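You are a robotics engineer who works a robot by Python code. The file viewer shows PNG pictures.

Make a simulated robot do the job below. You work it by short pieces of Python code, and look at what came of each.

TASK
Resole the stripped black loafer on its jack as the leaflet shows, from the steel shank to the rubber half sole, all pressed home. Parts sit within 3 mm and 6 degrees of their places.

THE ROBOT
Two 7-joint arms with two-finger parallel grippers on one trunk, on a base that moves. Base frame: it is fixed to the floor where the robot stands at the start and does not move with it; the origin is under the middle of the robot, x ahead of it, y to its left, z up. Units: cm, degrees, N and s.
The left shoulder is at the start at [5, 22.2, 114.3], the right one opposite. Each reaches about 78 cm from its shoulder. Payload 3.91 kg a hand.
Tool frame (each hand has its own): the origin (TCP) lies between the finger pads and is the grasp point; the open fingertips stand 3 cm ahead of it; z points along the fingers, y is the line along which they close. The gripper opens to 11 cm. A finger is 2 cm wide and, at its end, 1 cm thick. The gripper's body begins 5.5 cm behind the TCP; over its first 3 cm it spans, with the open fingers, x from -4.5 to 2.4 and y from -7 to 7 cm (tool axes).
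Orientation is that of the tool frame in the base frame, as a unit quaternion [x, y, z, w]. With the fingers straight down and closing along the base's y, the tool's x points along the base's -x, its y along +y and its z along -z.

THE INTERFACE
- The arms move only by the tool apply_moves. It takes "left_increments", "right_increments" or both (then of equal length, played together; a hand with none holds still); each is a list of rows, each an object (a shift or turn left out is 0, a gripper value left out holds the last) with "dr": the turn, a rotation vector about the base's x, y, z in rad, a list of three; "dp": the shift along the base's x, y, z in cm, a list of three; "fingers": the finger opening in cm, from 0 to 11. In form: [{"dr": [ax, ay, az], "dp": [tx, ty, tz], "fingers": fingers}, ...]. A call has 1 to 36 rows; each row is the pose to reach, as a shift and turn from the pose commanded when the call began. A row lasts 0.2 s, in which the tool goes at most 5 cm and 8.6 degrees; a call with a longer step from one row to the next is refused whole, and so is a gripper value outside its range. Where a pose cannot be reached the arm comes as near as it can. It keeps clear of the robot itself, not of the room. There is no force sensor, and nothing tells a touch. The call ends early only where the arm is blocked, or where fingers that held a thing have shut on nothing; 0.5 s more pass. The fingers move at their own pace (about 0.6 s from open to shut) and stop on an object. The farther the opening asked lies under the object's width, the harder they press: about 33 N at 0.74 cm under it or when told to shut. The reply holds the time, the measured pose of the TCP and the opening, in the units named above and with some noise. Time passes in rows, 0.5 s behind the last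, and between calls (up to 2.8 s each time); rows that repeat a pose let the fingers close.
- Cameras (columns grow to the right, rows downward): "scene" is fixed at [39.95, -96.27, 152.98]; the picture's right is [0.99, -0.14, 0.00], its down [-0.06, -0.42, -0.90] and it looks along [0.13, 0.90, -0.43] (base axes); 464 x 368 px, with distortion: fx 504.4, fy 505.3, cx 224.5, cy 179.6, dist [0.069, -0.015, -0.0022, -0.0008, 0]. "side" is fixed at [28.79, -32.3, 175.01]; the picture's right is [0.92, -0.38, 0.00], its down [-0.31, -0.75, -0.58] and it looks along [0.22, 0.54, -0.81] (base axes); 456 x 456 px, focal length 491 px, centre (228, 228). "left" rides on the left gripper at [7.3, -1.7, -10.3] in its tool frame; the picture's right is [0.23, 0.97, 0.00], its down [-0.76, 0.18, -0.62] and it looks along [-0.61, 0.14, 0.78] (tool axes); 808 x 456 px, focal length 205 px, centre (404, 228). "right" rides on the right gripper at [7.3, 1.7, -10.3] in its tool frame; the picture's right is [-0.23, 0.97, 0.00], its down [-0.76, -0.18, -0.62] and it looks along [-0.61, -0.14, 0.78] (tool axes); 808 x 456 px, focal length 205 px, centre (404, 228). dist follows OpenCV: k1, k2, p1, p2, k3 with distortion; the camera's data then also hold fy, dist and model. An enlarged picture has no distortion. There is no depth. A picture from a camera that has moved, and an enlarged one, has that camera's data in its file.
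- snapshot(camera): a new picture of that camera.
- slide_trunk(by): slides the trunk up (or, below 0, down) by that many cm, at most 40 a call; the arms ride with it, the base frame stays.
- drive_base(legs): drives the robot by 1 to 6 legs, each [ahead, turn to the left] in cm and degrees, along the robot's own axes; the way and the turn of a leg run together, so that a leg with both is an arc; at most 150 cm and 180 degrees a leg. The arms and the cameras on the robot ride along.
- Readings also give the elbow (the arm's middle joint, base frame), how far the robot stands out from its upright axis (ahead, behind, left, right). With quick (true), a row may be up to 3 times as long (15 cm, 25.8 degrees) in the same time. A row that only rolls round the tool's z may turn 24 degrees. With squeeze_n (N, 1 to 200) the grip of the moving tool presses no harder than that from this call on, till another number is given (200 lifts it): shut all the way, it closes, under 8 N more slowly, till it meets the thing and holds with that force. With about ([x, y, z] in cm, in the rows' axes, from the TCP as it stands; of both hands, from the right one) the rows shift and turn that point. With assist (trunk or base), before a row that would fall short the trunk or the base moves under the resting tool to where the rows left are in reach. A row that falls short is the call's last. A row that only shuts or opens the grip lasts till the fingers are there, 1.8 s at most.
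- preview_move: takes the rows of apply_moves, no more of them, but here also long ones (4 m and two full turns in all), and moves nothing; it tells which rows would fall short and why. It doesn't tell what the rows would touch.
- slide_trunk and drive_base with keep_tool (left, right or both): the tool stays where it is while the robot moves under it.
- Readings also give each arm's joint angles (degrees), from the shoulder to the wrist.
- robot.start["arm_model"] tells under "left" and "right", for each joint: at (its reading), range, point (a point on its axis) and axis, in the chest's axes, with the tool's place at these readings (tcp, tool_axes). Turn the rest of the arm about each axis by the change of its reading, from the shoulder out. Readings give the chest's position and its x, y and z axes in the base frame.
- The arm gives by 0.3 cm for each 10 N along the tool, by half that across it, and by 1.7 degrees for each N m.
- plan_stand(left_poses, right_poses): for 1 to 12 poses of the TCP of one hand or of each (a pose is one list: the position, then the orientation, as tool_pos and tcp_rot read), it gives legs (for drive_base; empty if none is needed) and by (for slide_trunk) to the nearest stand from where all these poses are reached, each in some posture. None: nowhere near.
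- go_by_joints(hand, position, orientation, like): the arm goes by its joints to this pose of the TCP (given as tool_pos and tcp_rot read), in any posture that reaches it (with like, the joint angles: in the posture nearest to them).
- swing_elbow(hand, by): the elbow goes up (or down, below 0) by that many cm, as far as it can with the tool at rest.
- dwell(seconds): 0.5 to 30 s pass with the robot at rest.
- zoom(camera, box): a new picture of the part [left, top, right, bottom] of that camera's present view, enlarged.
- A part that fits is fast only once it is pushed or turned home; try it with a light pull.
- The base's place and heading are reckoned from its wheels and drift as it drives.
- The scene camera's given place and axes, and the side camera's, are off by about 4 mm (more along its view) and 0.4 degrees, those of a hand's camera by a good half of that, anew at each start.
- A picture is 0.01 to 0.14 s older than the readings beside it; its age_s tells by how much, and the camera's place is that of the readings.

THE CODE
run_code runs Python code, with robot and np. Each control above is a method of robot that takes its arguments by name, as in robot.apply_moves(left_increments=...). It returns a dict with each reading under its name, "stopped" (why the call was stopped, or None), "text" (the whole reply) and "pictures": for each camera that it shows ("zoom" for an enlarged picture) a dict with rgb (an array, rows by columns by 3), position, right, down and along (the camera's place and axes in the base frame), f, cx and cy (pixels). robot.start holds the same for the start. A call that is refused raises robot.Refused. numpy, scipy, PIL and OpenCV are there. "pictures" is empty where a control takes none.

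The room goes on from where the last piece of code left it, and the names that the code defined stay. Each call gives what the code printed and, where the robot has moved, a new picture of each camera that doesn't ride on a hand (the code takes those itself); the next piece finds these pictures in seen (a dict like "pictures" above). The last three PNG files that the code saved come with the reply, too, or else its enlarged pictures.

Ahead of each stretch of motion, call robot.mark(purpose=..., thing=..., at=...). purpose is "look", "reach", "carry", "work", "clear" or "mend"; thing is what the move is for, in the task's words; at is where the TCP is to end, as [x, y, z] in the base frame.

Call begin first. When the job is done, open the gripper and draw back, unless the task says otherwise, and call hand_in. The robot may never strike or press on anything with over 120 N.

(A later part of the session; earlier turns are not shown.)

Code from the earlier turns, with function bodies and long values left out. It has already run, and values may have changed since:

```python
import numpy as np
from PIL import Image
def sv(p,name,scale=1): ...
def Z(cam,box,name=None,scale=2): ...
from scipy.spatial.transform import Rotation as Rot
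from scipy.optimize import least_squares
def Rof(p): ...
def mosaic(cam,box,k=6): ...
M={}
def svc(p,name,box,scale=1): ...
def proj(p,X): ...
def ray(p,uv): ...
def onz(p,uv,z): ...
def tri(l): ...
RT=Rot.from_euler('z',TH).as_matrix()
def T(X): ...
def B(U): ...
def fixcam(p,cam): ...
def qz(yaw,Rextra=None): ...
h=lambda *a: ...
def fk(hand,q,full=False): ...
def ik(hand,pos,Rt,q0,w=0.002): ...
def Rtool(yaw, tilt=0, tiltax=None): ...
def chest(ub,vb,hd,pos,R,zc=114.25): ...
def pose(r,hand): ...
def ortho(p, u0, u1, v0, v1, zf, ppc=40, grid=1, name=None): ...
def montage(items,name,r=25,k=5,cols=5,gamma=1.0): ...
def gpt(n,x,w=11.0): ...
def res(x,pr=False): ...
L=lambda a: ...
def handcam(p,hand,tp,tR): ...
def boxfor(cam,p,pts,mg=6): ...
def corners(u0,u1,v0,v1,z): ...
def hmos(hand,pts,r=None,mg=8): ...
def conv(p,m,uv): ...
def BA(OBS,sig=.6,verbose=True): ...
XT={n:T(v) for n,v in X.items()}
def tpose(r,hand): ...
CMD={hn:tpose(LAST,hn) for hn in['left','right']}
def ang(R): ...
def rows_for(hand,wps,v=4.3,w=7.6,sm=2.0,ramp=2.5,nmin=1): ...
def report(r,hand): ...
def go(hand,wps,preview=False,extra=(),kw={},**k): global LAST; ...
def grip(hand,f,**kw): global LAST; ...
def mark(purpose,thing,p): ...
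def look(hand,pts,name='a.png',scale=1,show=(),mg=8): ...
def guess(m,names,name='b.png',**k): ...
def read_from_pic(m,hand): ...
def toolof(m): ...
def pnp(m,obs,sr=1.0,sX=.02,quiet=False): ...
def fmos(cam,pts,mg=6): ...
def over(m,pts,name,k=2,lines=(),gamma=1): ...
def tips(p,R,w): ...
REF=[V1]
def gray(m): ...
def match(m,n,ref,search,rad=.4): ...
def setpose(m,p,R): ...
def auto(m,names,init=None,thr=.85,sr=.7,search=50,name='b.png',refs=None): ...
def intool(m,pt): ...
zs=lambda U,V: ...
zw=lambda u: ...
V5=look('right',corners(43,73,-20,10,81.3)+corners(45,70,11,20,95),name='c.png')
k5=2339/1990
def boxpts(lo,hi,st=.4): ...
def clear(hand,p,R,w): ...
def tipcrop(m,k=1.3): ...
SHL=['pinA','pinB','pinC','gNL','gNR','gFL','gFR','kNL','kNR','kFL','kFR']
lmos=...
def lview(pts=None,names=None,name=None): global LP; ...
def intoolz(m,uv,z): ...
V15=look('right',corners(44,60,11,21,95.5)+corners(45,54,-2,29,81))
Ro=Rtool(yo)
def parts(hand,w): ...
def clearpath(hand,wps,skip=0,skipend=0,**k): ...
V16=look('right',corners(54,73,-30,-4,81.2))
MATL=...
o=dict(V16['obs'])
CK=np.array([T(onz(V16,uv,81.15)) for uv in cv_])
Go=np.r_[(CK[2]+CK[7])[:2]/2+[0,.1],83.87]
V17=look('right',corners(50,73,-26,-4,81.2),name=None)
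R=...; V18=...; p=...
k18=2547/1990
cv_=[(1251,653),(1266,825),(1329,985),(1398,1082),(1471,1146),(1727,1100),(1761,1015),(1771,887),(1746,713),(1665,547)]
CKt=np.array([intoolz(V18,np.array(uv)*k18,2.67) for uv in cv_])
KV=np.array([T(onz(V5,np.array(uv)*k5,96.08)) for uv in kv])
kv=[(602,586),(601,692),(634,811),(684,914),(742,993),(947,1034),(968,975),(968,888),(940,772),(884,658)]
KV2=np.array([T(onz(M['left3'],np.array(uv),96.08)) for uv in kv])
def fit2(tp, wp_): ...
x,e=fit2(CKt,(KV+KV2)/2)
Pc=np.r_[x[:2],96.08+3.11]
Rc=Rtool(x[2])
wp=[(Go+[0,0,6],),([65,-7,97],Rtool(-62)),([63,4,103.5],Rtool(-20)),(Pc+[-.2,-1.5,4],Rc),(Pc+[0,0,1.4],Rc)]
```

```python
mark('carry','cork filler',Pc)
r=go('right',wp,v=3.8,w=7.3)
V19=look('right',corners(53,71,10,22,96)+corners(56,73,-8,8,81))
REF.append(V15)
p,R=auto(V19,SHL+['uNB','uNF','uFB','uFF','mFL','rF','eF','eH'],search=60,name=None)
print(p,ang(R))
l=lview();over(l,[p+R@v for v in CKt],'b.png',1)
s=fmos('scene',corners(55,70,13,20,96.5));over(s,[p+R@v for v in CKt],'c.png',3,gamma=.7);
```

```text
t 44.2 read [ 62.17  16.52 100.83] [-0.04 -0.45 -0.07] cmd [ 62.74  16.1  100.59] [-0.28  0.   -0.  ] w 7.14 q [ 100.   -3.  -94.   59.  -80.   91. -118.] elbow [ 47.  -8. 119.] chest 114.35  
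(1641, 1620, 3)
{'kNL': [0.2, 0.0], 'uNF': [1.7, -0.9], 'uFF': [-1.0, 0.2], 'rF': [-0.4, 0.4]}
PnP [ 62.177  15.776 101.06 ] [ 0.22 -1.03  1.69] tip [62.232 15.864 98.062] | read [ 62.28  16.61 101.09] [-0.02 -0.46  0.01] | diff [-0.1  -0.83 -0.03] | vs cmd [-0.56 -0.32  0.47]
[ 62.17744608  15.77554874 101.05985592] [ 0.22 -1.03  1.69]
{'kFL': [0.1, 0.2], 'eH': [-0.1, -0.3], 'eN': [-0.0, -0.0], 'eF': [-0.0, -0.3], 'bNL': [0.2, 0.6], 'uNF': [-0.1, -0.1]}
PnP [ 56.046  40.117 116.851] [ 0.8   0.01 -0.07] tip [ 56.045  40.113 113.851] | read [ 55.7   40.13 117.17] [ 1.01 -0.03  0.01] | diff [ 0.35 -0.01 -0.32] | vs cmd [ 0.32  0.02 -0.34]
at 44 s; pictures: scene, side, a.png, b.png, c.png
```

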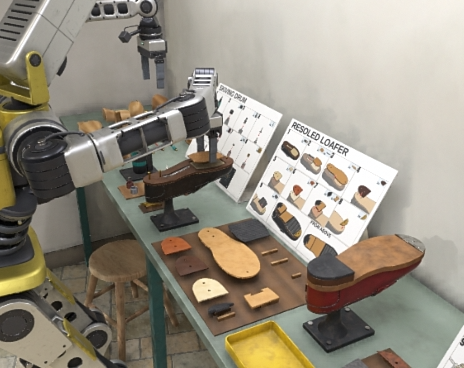

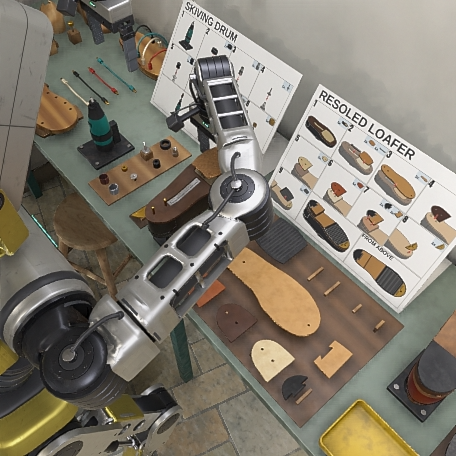

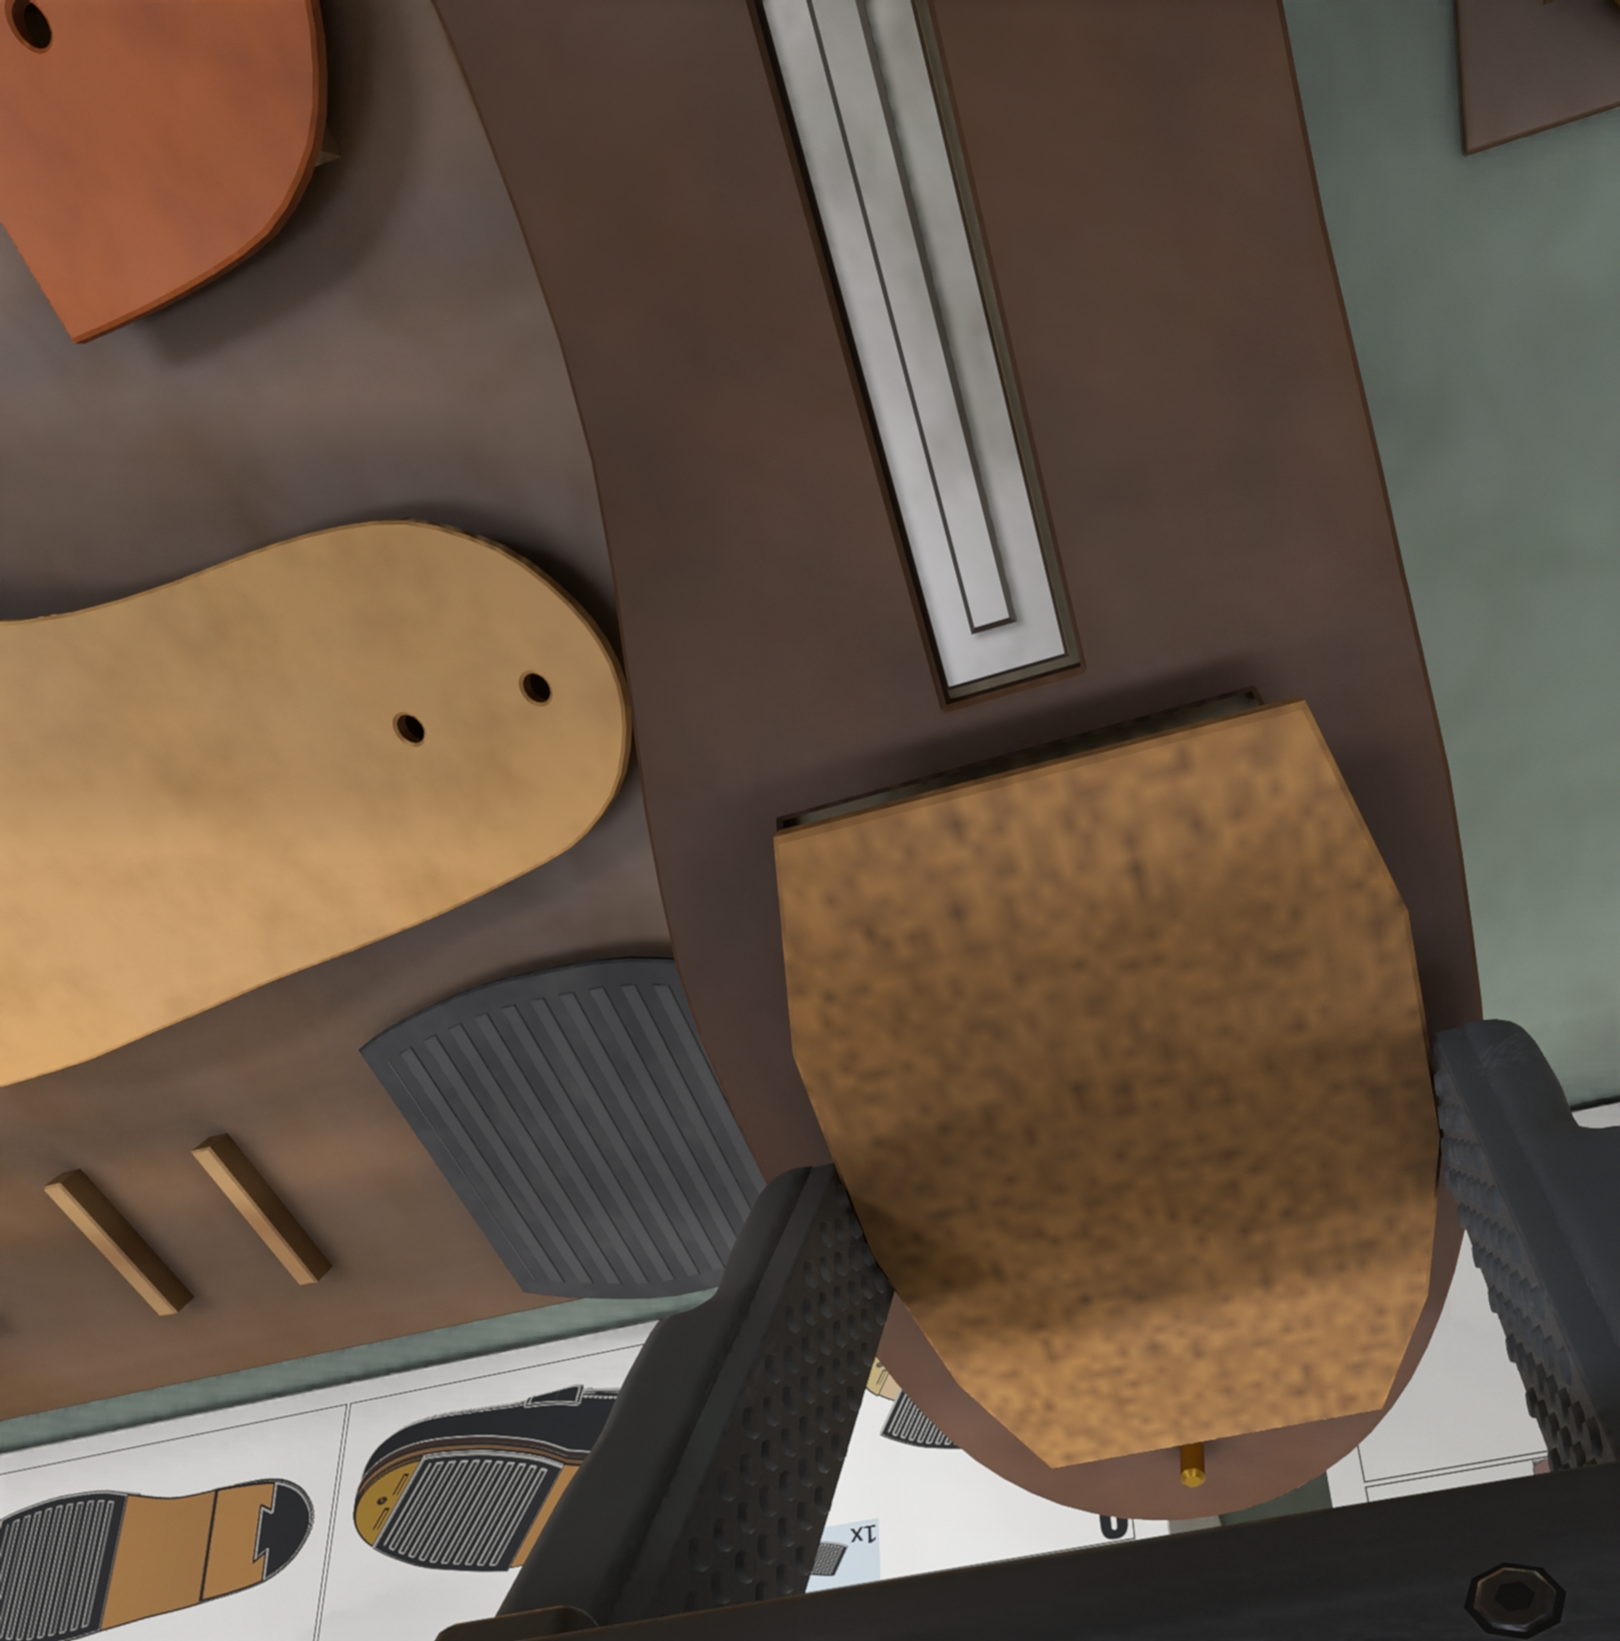

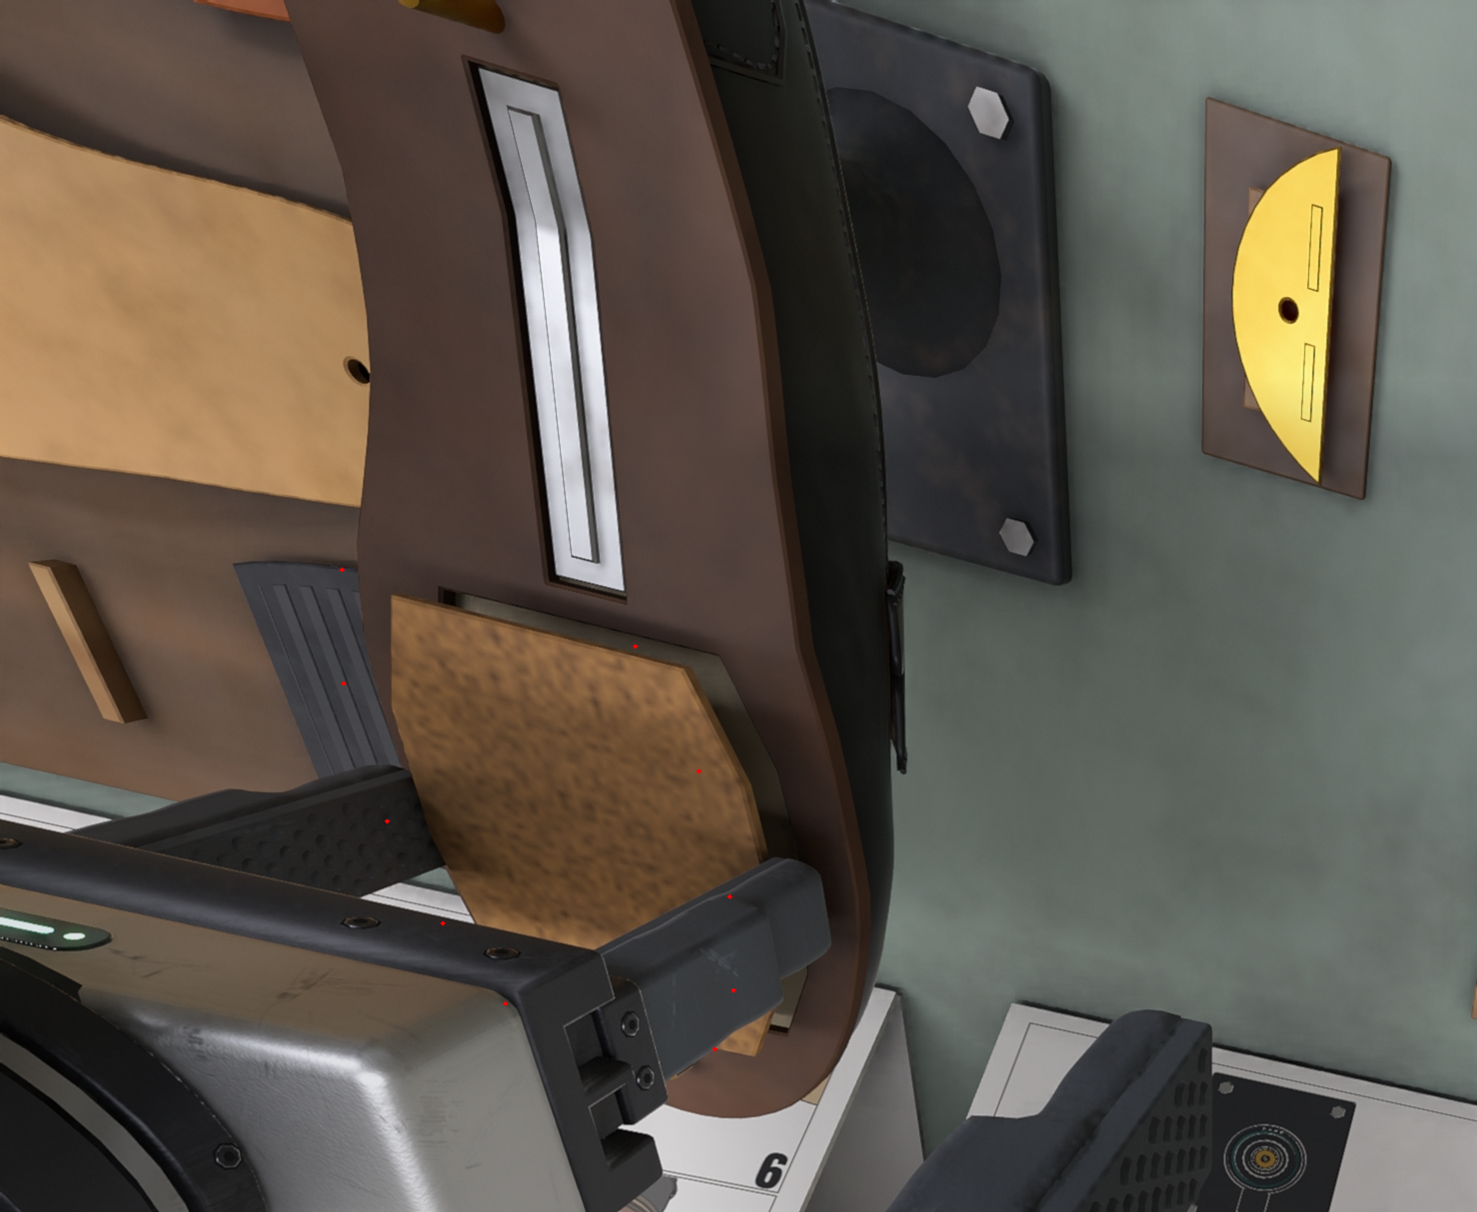

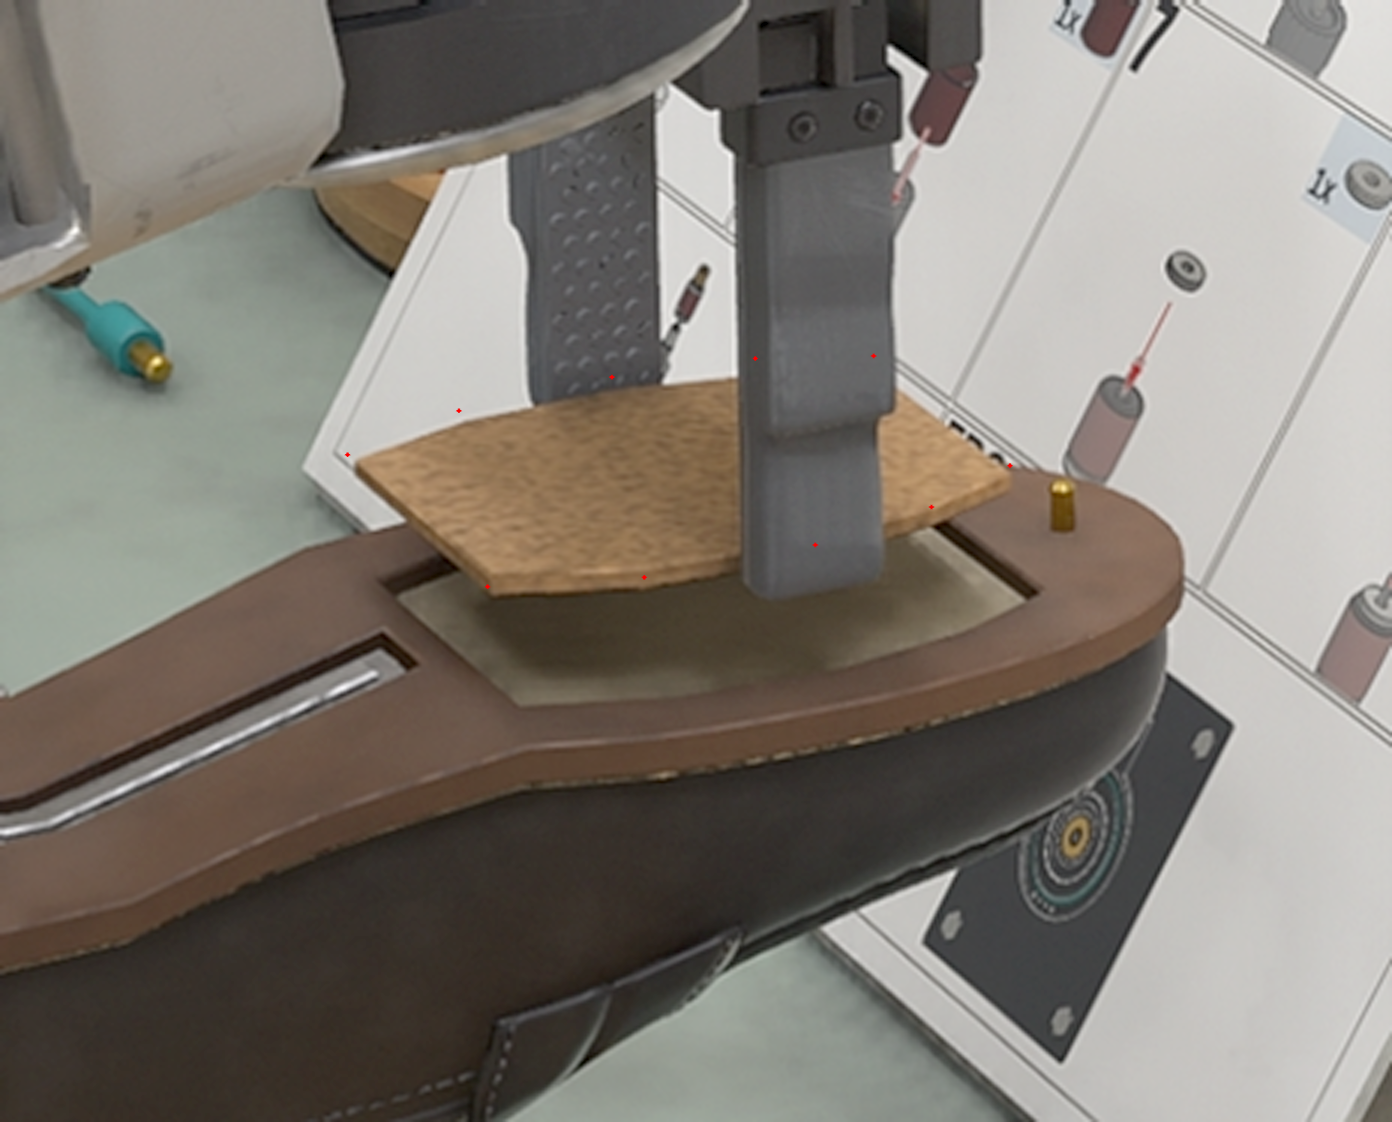

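```python
setpose(V19,*CMD['right'])
o=dict(gFL=(1082,666),gFR=(944,704),kNL=(1255,686),kNR=(778,818),pinC=(1193,1477),uNF=(360,1051),uFF=(525,1292),rF=(78,338),r2=(30,22))
p,R=pnp(V19,o)
s=fmos('scene',corners(43,70,11,21,95.5))
for n in ['pinA','pinB','pinC','gFR','gNR','kFR']:
    a=match(s,n,M['scene'],5)
    if a: print(n,(a[0]-proj(s,B(XT[n]))).round(2),round(a[1],2))
for n in ['gNR','gNL','gFR','gFL','kNL','kNR','kFL']:
    a=match(l,n,M['left3'],10)
    if a: print(n,(a[0]-proj(l,B(XT[n]))).round(2),round(a[1],2))
cv_=[(774,836),(793,1056),(872,1259),(960,1386),(1054,1468),(1383,1410),(1427,1300),(1441,1135),(1409,911),(1305,700)]
CKt2=np.array([intoolz(V19,np.array(uv),2.67) for uv in cv_]);print((CKt2-CKt).round(2).T)
over(l,[p+R@v for v in CKt2]+[XT[n] for n in SHL],'b.png',1);over(s,[p+R@v for v in CKt2],'c.png',2.5,gamma=.7);
```

```text
{'gFL': [-1.8, 0.1], 'gFR': [-0.4, 2.8], 'kNL': [-2.2, -4.2], 'kNR': [0.7, 2.7], 'pinC': [7.0, -0.8], 'uNF': [-1.3, 0.7], 'uFF': [0.1, 0.7], 'rF': [2.5, -2.1], 'r2': [0.1, -0.6]}
PnP [ 62.556  16.504 100.547] [-0.15 -0.29 -0.24] tip [62.572 16.491 97.547] | read [ 62.28  16.61 101.09] [-0.02 -0.46  0.01] | diff [ 0.28 -0.1  -0.54] | vs cmd [-0.18  0.4  -0.04]
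pinA [2.1  1.39] 0.98
pinB [1.69 1.26] 0.99
pinC [-0.08 -0.17] 0.99
gFR [1.04 0.07] 0.63
kFR [ 0.27 -0.38] 0.91
gFR [-9.16 -3.85] 0.66
gFL [-6.24 -2.85] 0.85
kNL [-0.89  5.9 ] 0.83
kNR [-2.53 -0.35] 0.86
kFL [0.02 0.15] 0.96
[[-0.   -0.    0.03 -0.01 -0.02 -0.04 -0.01  0.    0.01 -0.  ]
 [-0.   -0.   -0.02 -0.04 -0.03 -0.01 -0.    0.02  0.02  0.01]
 [ 0.    0.   -0.    0.    0.    0.    0.    0.    0.    0.  ]]
at 44 s; pictures: b.png, c.png
```

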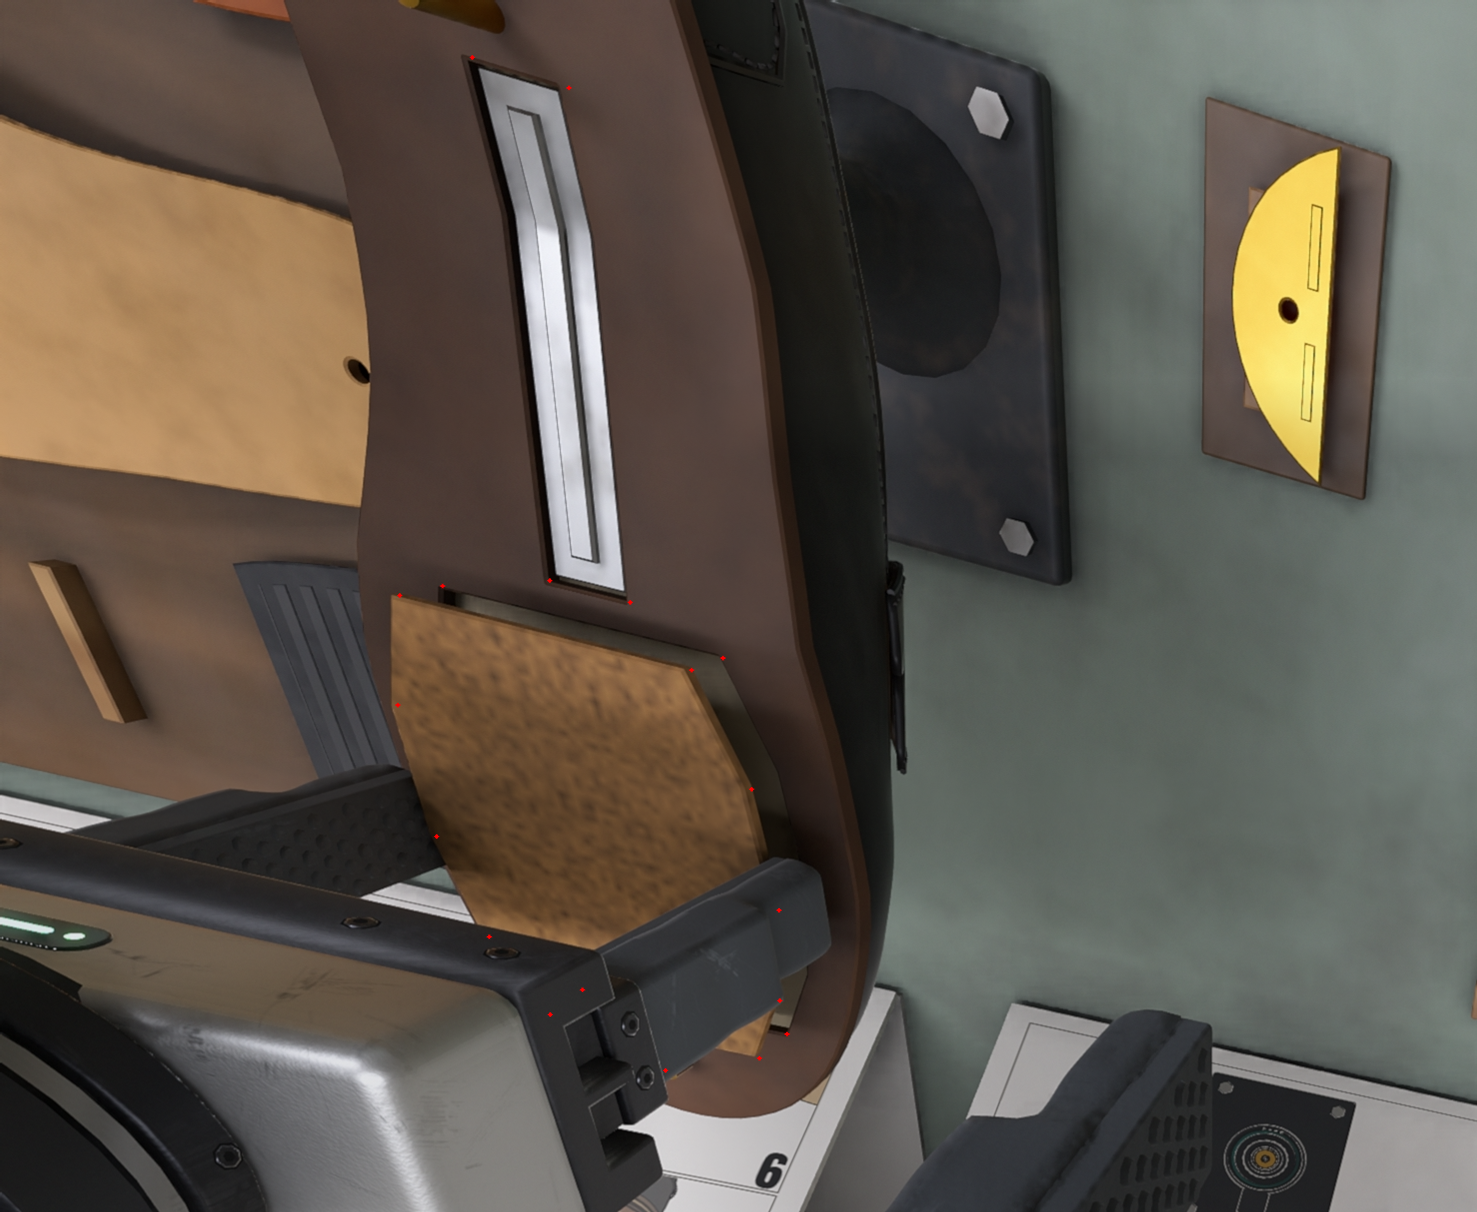

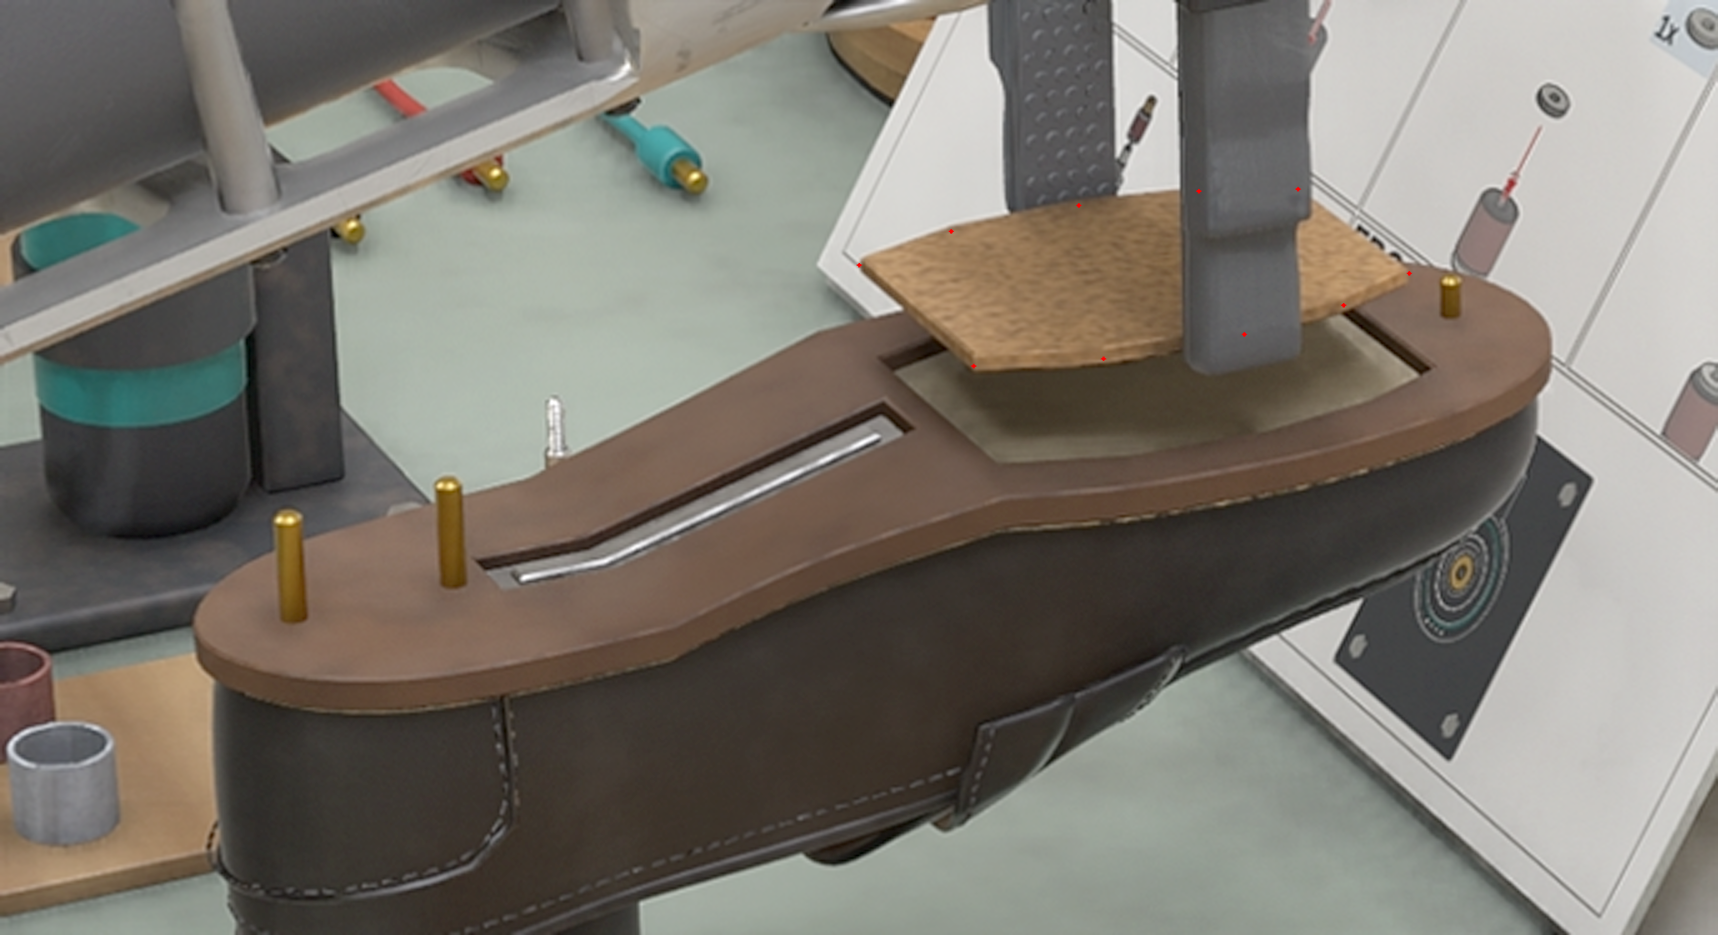

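```python
XS={n:XT[n].copy() for n in SHL};SC0=np.array([56,16,95.])
def sh2t(Xs,sp): return (np.asarray(Xs)-SC0)@Rot.from_rotvec(np.radians(sp[3:])).as_matrix().T+SC0+sp[:3]
def inshoe(m,sp):
    Rs=Rot.from_rotvec(np.radians(sp[3:])).as_matrix();gray(m);c=dict(m)
    c['C']=B(Rs.T@(T(m['C'])-SC0-sp[:3])+SC0);c['R']=m['R']@RT@Rs@RT.T;return c
def fitshoe(items,sp0=np.zeros(6),sz=.03,st=.1):
    f=lambda x:np.r_[np.concatenate([(proj(m,B(sh2t(XS[n],x)))-uv)/sg for m,n,uv,sg in items]),x[2]/sz,x[3:5]/st]
    r=least_squares(f,sp0);r=least_squares(f,r.x,loss='soft_l1')
    print('shoe',r.x.round(3),[(n,(np.array(uv)-proj(m,B(sh2t(XS[n],r.x)))).round(1).tolist()) for m,n,uv,sg in items]);return r.x
sd_=fmos('side',corners(43,60,11,21,95.5))
SP=np.array([0,-.1,0,0,0,.45]);items=[]
for m,ref,names,sg in [(s,M['scene'],['pinA','pinB','pinC','kFR'],.3),(sd_,M['side'],['pinA','pinB'],.3),(l,M['left3'],['kFL','kNR'],1)]:
    for n in names:
        a=match(inshoe(m,SP),n,ref,6)
        if a and a[1]>.85: items.append((m,n,a[0],sg))
items+=[(l,'gNR',(463,57),1),(l,'gNL',(558,85),1.5),(l,'gFL',(626,603),1),(l,'kNL',(721,656),1)]
SP=fitshoe(items,SP,sz=.1,st=.5)
Image.fromarray(np.hstack([ortho(M['left3'],47,71,10,22,zs,ppc=45),ortho(inshoe(l,SP),47,71,10,22,zs,ppc=45),ortho(inshoe(V19,SP),47,71,10,22,zs,ppc=45)])).save('b.png')
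```

```text
shoe [ 0.018 -0.087  0.004 -0.078  0.008  0.591] [('pinA', [0.2, -0.0]), ('pinB', [0.1, 0.0]), ('pinC', [0.0, 0.3]), ('kFR', [-1.1, -0.2]), ('pinA', [-0.1, 0.0]), ('pinB', [0.0, -0.1]), ('kFL', [-0.8, 0.2]), ('kNR', [0.3, -1.9]), ('gNR', [0.1, 0.9]), ('gNL', [-1.5, -0.4]), ('gFL', [-0.6, 1.2]), ('kNL', [1.3, -0.7])]
at 44 s; pictures: b.png
```

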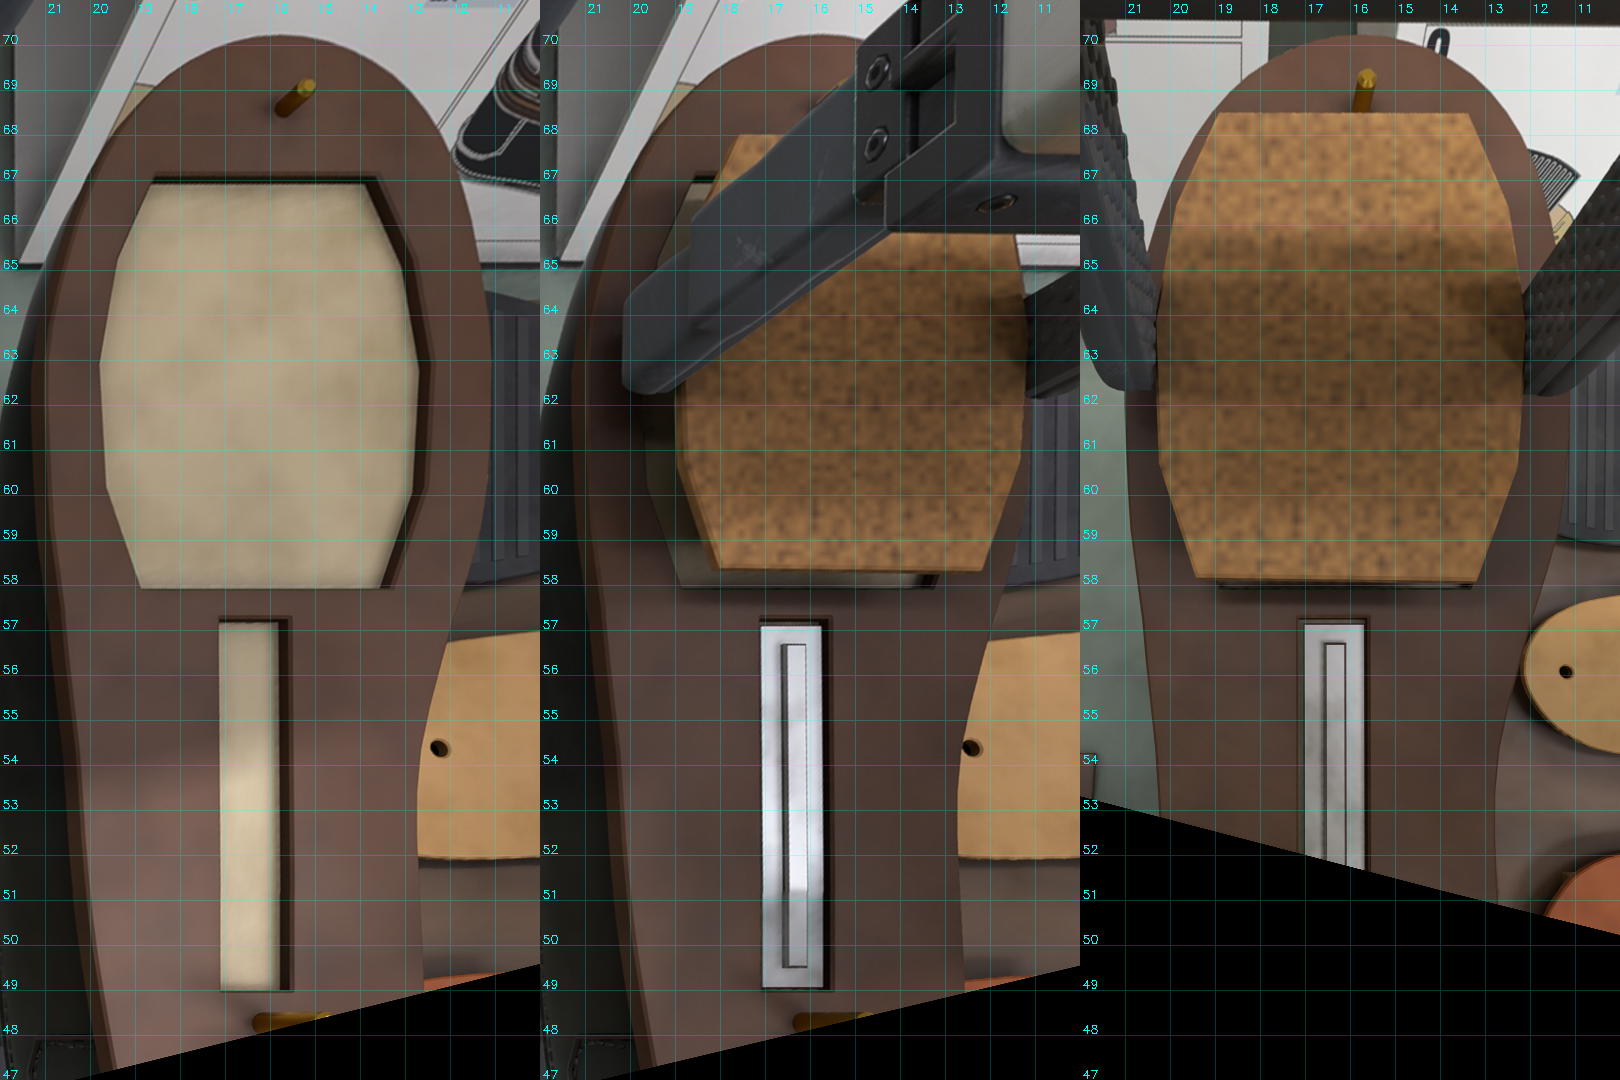

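```python
def setshoe(sp):
    global SP
    SP=np.array(sp)
    for n in XS: XT[n]=sh2t(XS[n],SP)
for m_ in REF: m_['obs_all']=m_['obs'];m_['obs']={n:v for n,v in m_['obs'].items() if n not in SHL}
setshoe([.015,-.085,0,0,0,.59])
p,R=pnp(V19,o);REF.append(V19);L19=l
x,e=fit2(CKt2,sh2t(KV2*.7+KV*.3,SP));print(x)
Pc=np.r_[x[:2],96.08+3.12];Rc=Rtool(x[2]);CMD['right']=(p,R)
r=go('right',[(Pc+[0,0,.15],Rc)],v=.7)
V20=look('right',corners(53,71,10,22,96)+corners(56,73,-8,8,81))
p,R=auto(V20,list(o),refs=[V19],name=None)
l=lmos(corners(55,70,11,21,96));l['C'],l['R']=L19['C'],L19['R'];over(l,[p+R@v for v in CKt2],'b.png',1.3);
```

```text
{'gFL': [-0.4, 0.6], 'gFR': [0.3, 1.7], 'kNL': [-1.0, -1.6], 'kNR': [-0.0, -0.2], 'pinC': [0.8, 0.0], 'uNF': [-1.1, 0.3], 'uFF': [0.3, -0.0], 'rF': [2.2, -1.4], 'r2': [-0.6, 0.4]}
PnP [ 62.569  16.437 100.557] [-0.13 -0.25 -0.11] tip [62.582 16.432 97.557] | read [ 62.28  16.61 101.09] [-0.02 -0.46  0.01] | diff [ 0.29 -0.17 -0.53] | vs cmd [-0.17  0.34 -0.03]
[62.73740573 16.08571724  0.53679713]
t 45.4 read [62.46 15.96 99.81] [ 0.3  -0.36  0.06] cmd [62.74 16.09 99.35] [ 0.54  0.   -0.  ] w 7.14 q [  98.   -2.  -95.   59.  -80.   89. -118.] elbow [ 47.  -8. 119.] chest 114.35  
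(1670, 1705, 3)
{'gFL': [-0.3, 0.1], 'gFR': [0.3, -0.1], 'uNF': [0.0, 0.2], 'uFF': [0.0, -0.1], 'rF': [-0.0, -0.1]}
PnP [62.884 16.027 99.366] [ 0.23 -0.32  0.01] tip [62.9   16.027 96.366] | read [62.51 16.3  99.88] [ 0.39 -0.5   0.08] | diff [ 0.37 -0.28 -0.52] | vs cmd [ 0.15 -0.06  0.02]
at 45 s; pictures: scene, side, a.png, b.png
```

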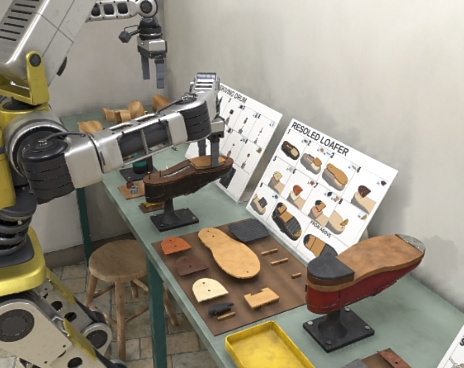

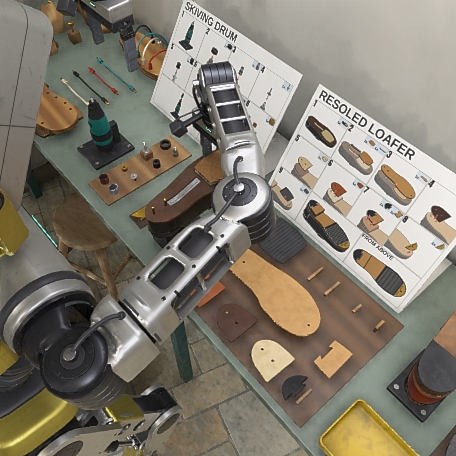

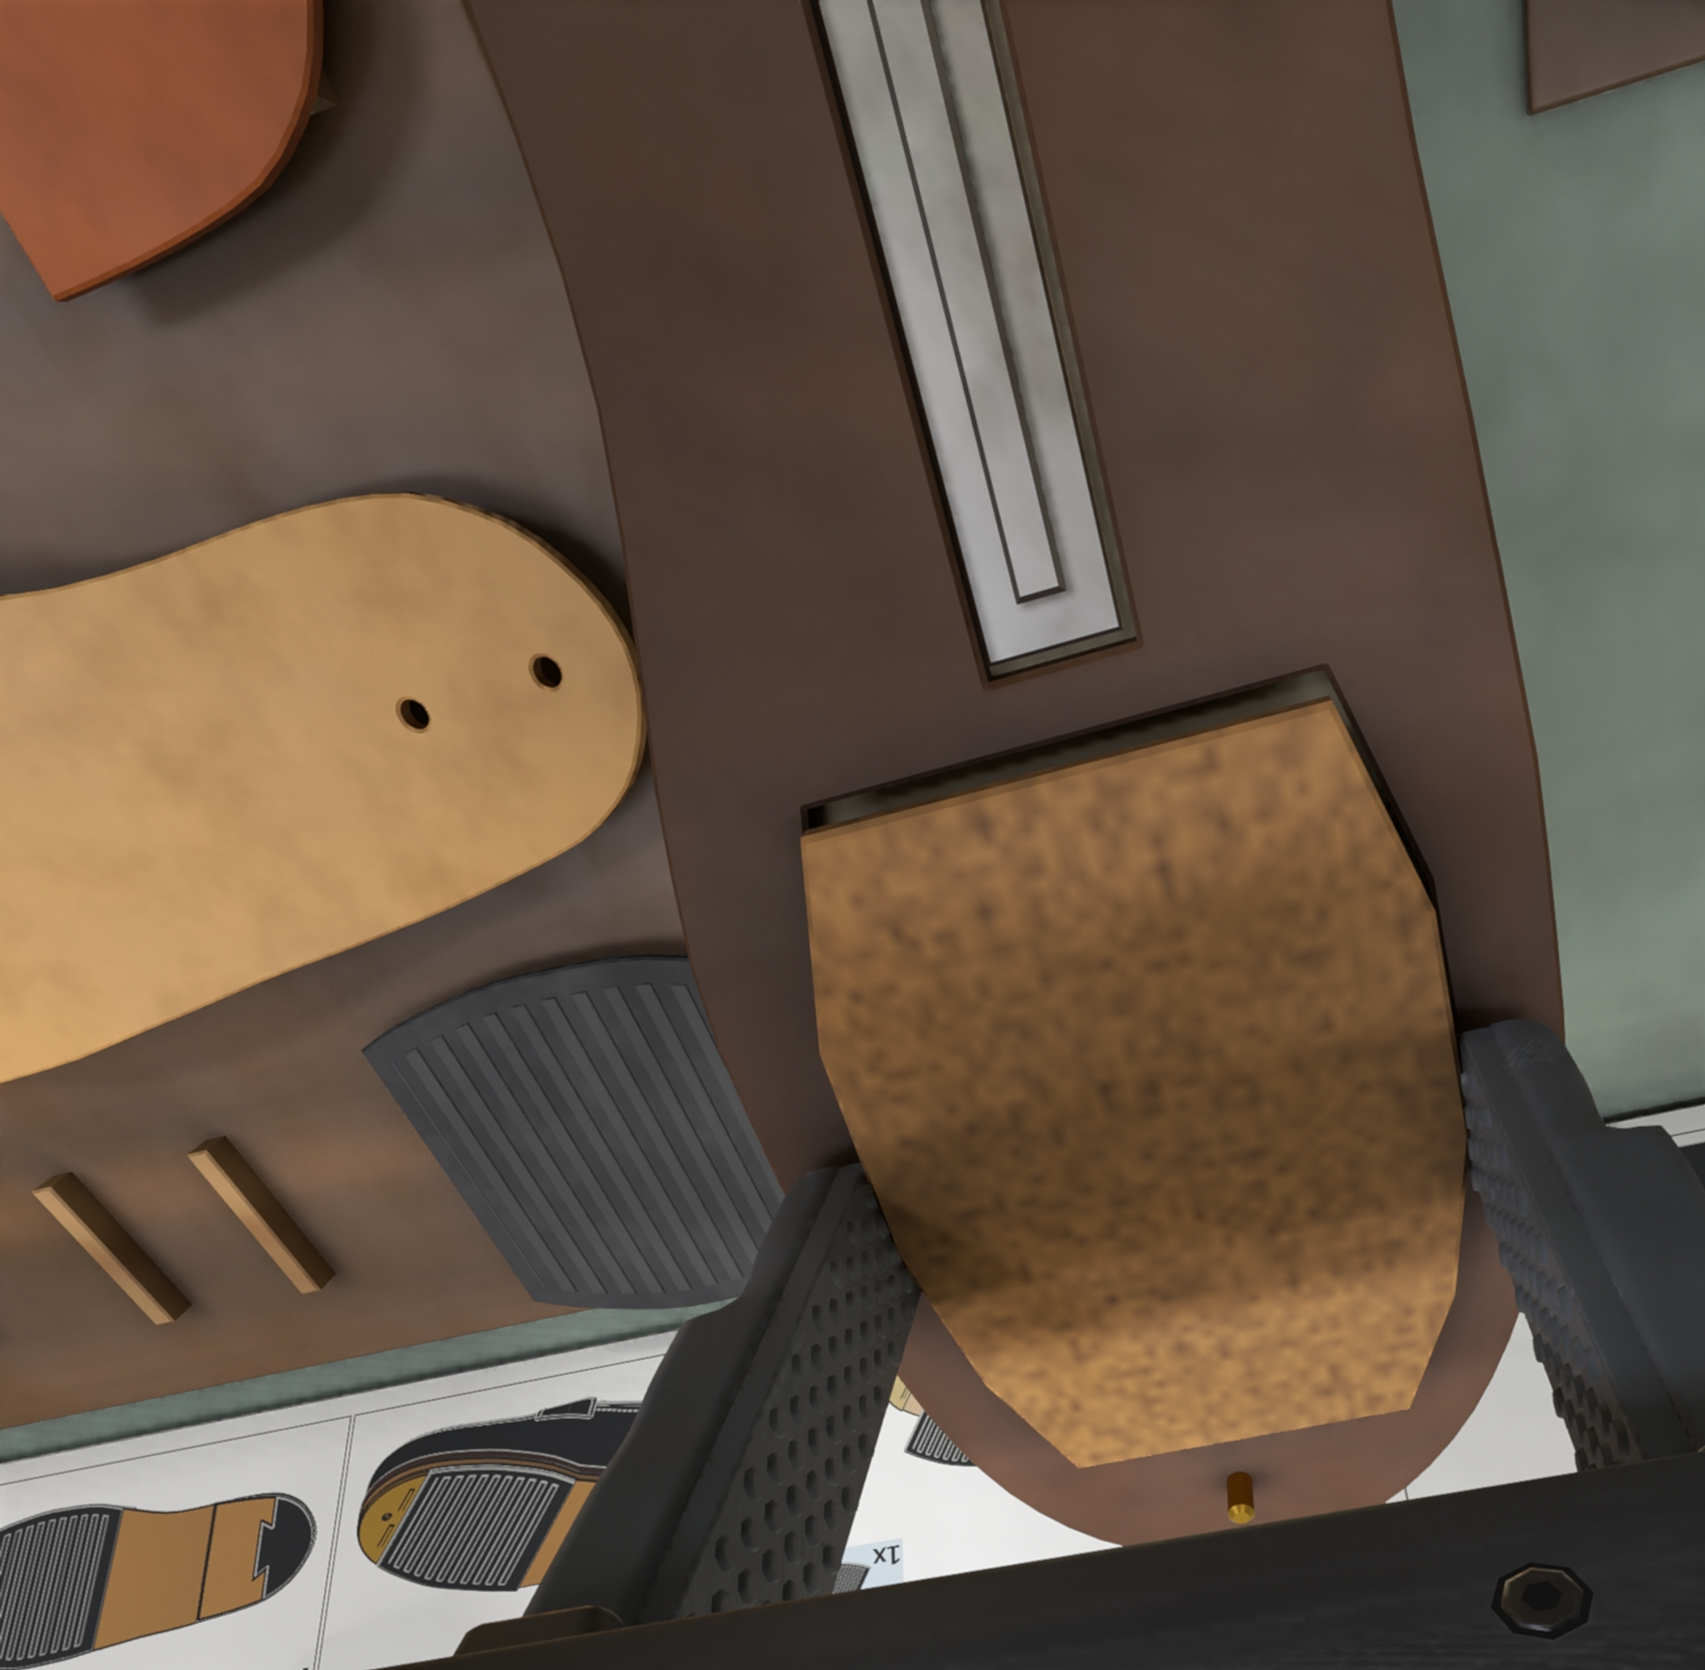

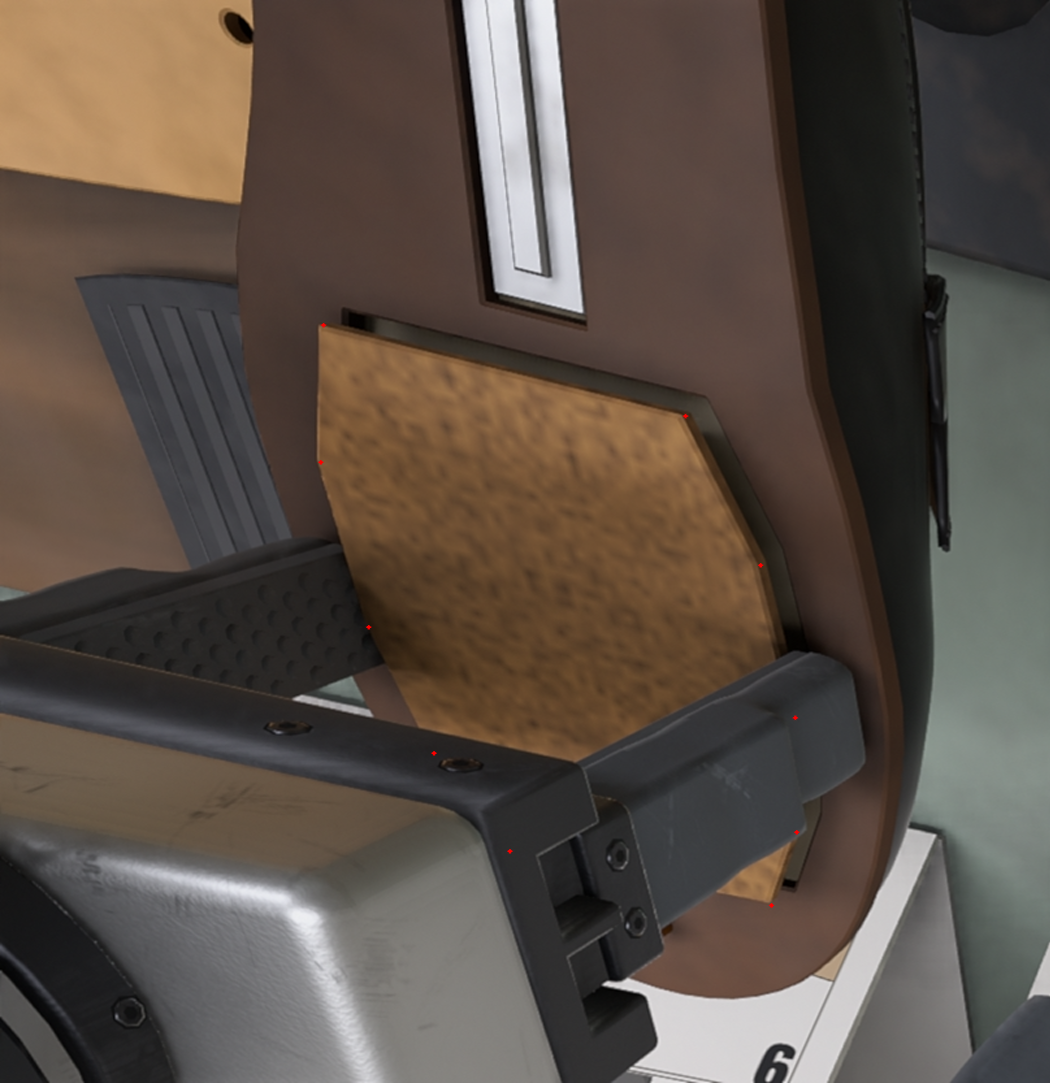

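```python
o=dict(V20['obs']);o.update(kNL=(1327,664),kNR=(801,807),pinC=(1241.5,1515));p,R=pnp(V20,o)
r=go('right',[(CMD['right'][0]+[-.15,.05,-.12],)])
V21=look('right',corners(53,71,10,22,96)+corners(56,73,-8,8,81))
p,R=auto(V21,list(o),refs=[V20],name=None,init=(Pc,R),search=25)
err=(p+R@[0,0,2.8]-Pc)[:2];print(err)
if np.abs(err).max()<.06:
    r=grip('right',7.7)
    V22=look('right',corners(56,70,11,21,96),scale=1.2)
    s=fmos('scene',corners(55,70,13,20,96.5));over(s,[],'c.png',3,gamma=.7)
```

```text
{'gFL': [-0.2, 0.5], 'gFR': [1.0, 0.1], 'uNF': [-0.2, -0.1], 'uFF': [-0.3, -0.5], 'rF': [0.2, 0.3], 'kNL': [-1.7, -1.5], 'kNR': [-0.1, 0.3], 'pinC': [1.0, 0.7]}
PnP [62.894 16.027 99.319] [ 0.22 -0.3  -0.05] tip [62.909 16.024 96.319] | read [62.51 16.3  99.88] [ 0.39 -0.5   0.08] | diff [ 0.38 -0.28 -0.56] | vs cmd [ 0.16 -0.06 -0.03]
t 45.9 read [62.41 16.09 99.62] [ 0.42 -0.36  0.06] cmd [62.59 16.14 99.23] [ 0.54  0.   -0.  ] w 7.14 q [  98.   -2.  -95.   60.  -80.   89. -118.] elbow [ 47.  -8. 119.] chest 114.34  
(1681, 1708, 3)
{'gFL': [0.3, 0.1], 'gFR': [-0.3, 0.3], 'uNF': [0.0, 0.4], 'uFF': [0.3, 0.8], 'rF': [0.1, -0.8], 'pinC': [-0.3, -0.5]}
PnP [62.825 16.074 99.298] [ 0.23 -0.35  0.02] tip [62.844 16.075 96.298] | read [62.46 16.24 99.77] [ 0.38 -0.48 -0.04] | diff [ 0.37 -0.16 -0.48] | vs cmd [ 0.24 -0.06  0.07]
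[ 0.10492435 -0.01118004]
at 46 s; pictures: scene, side, a.png
```

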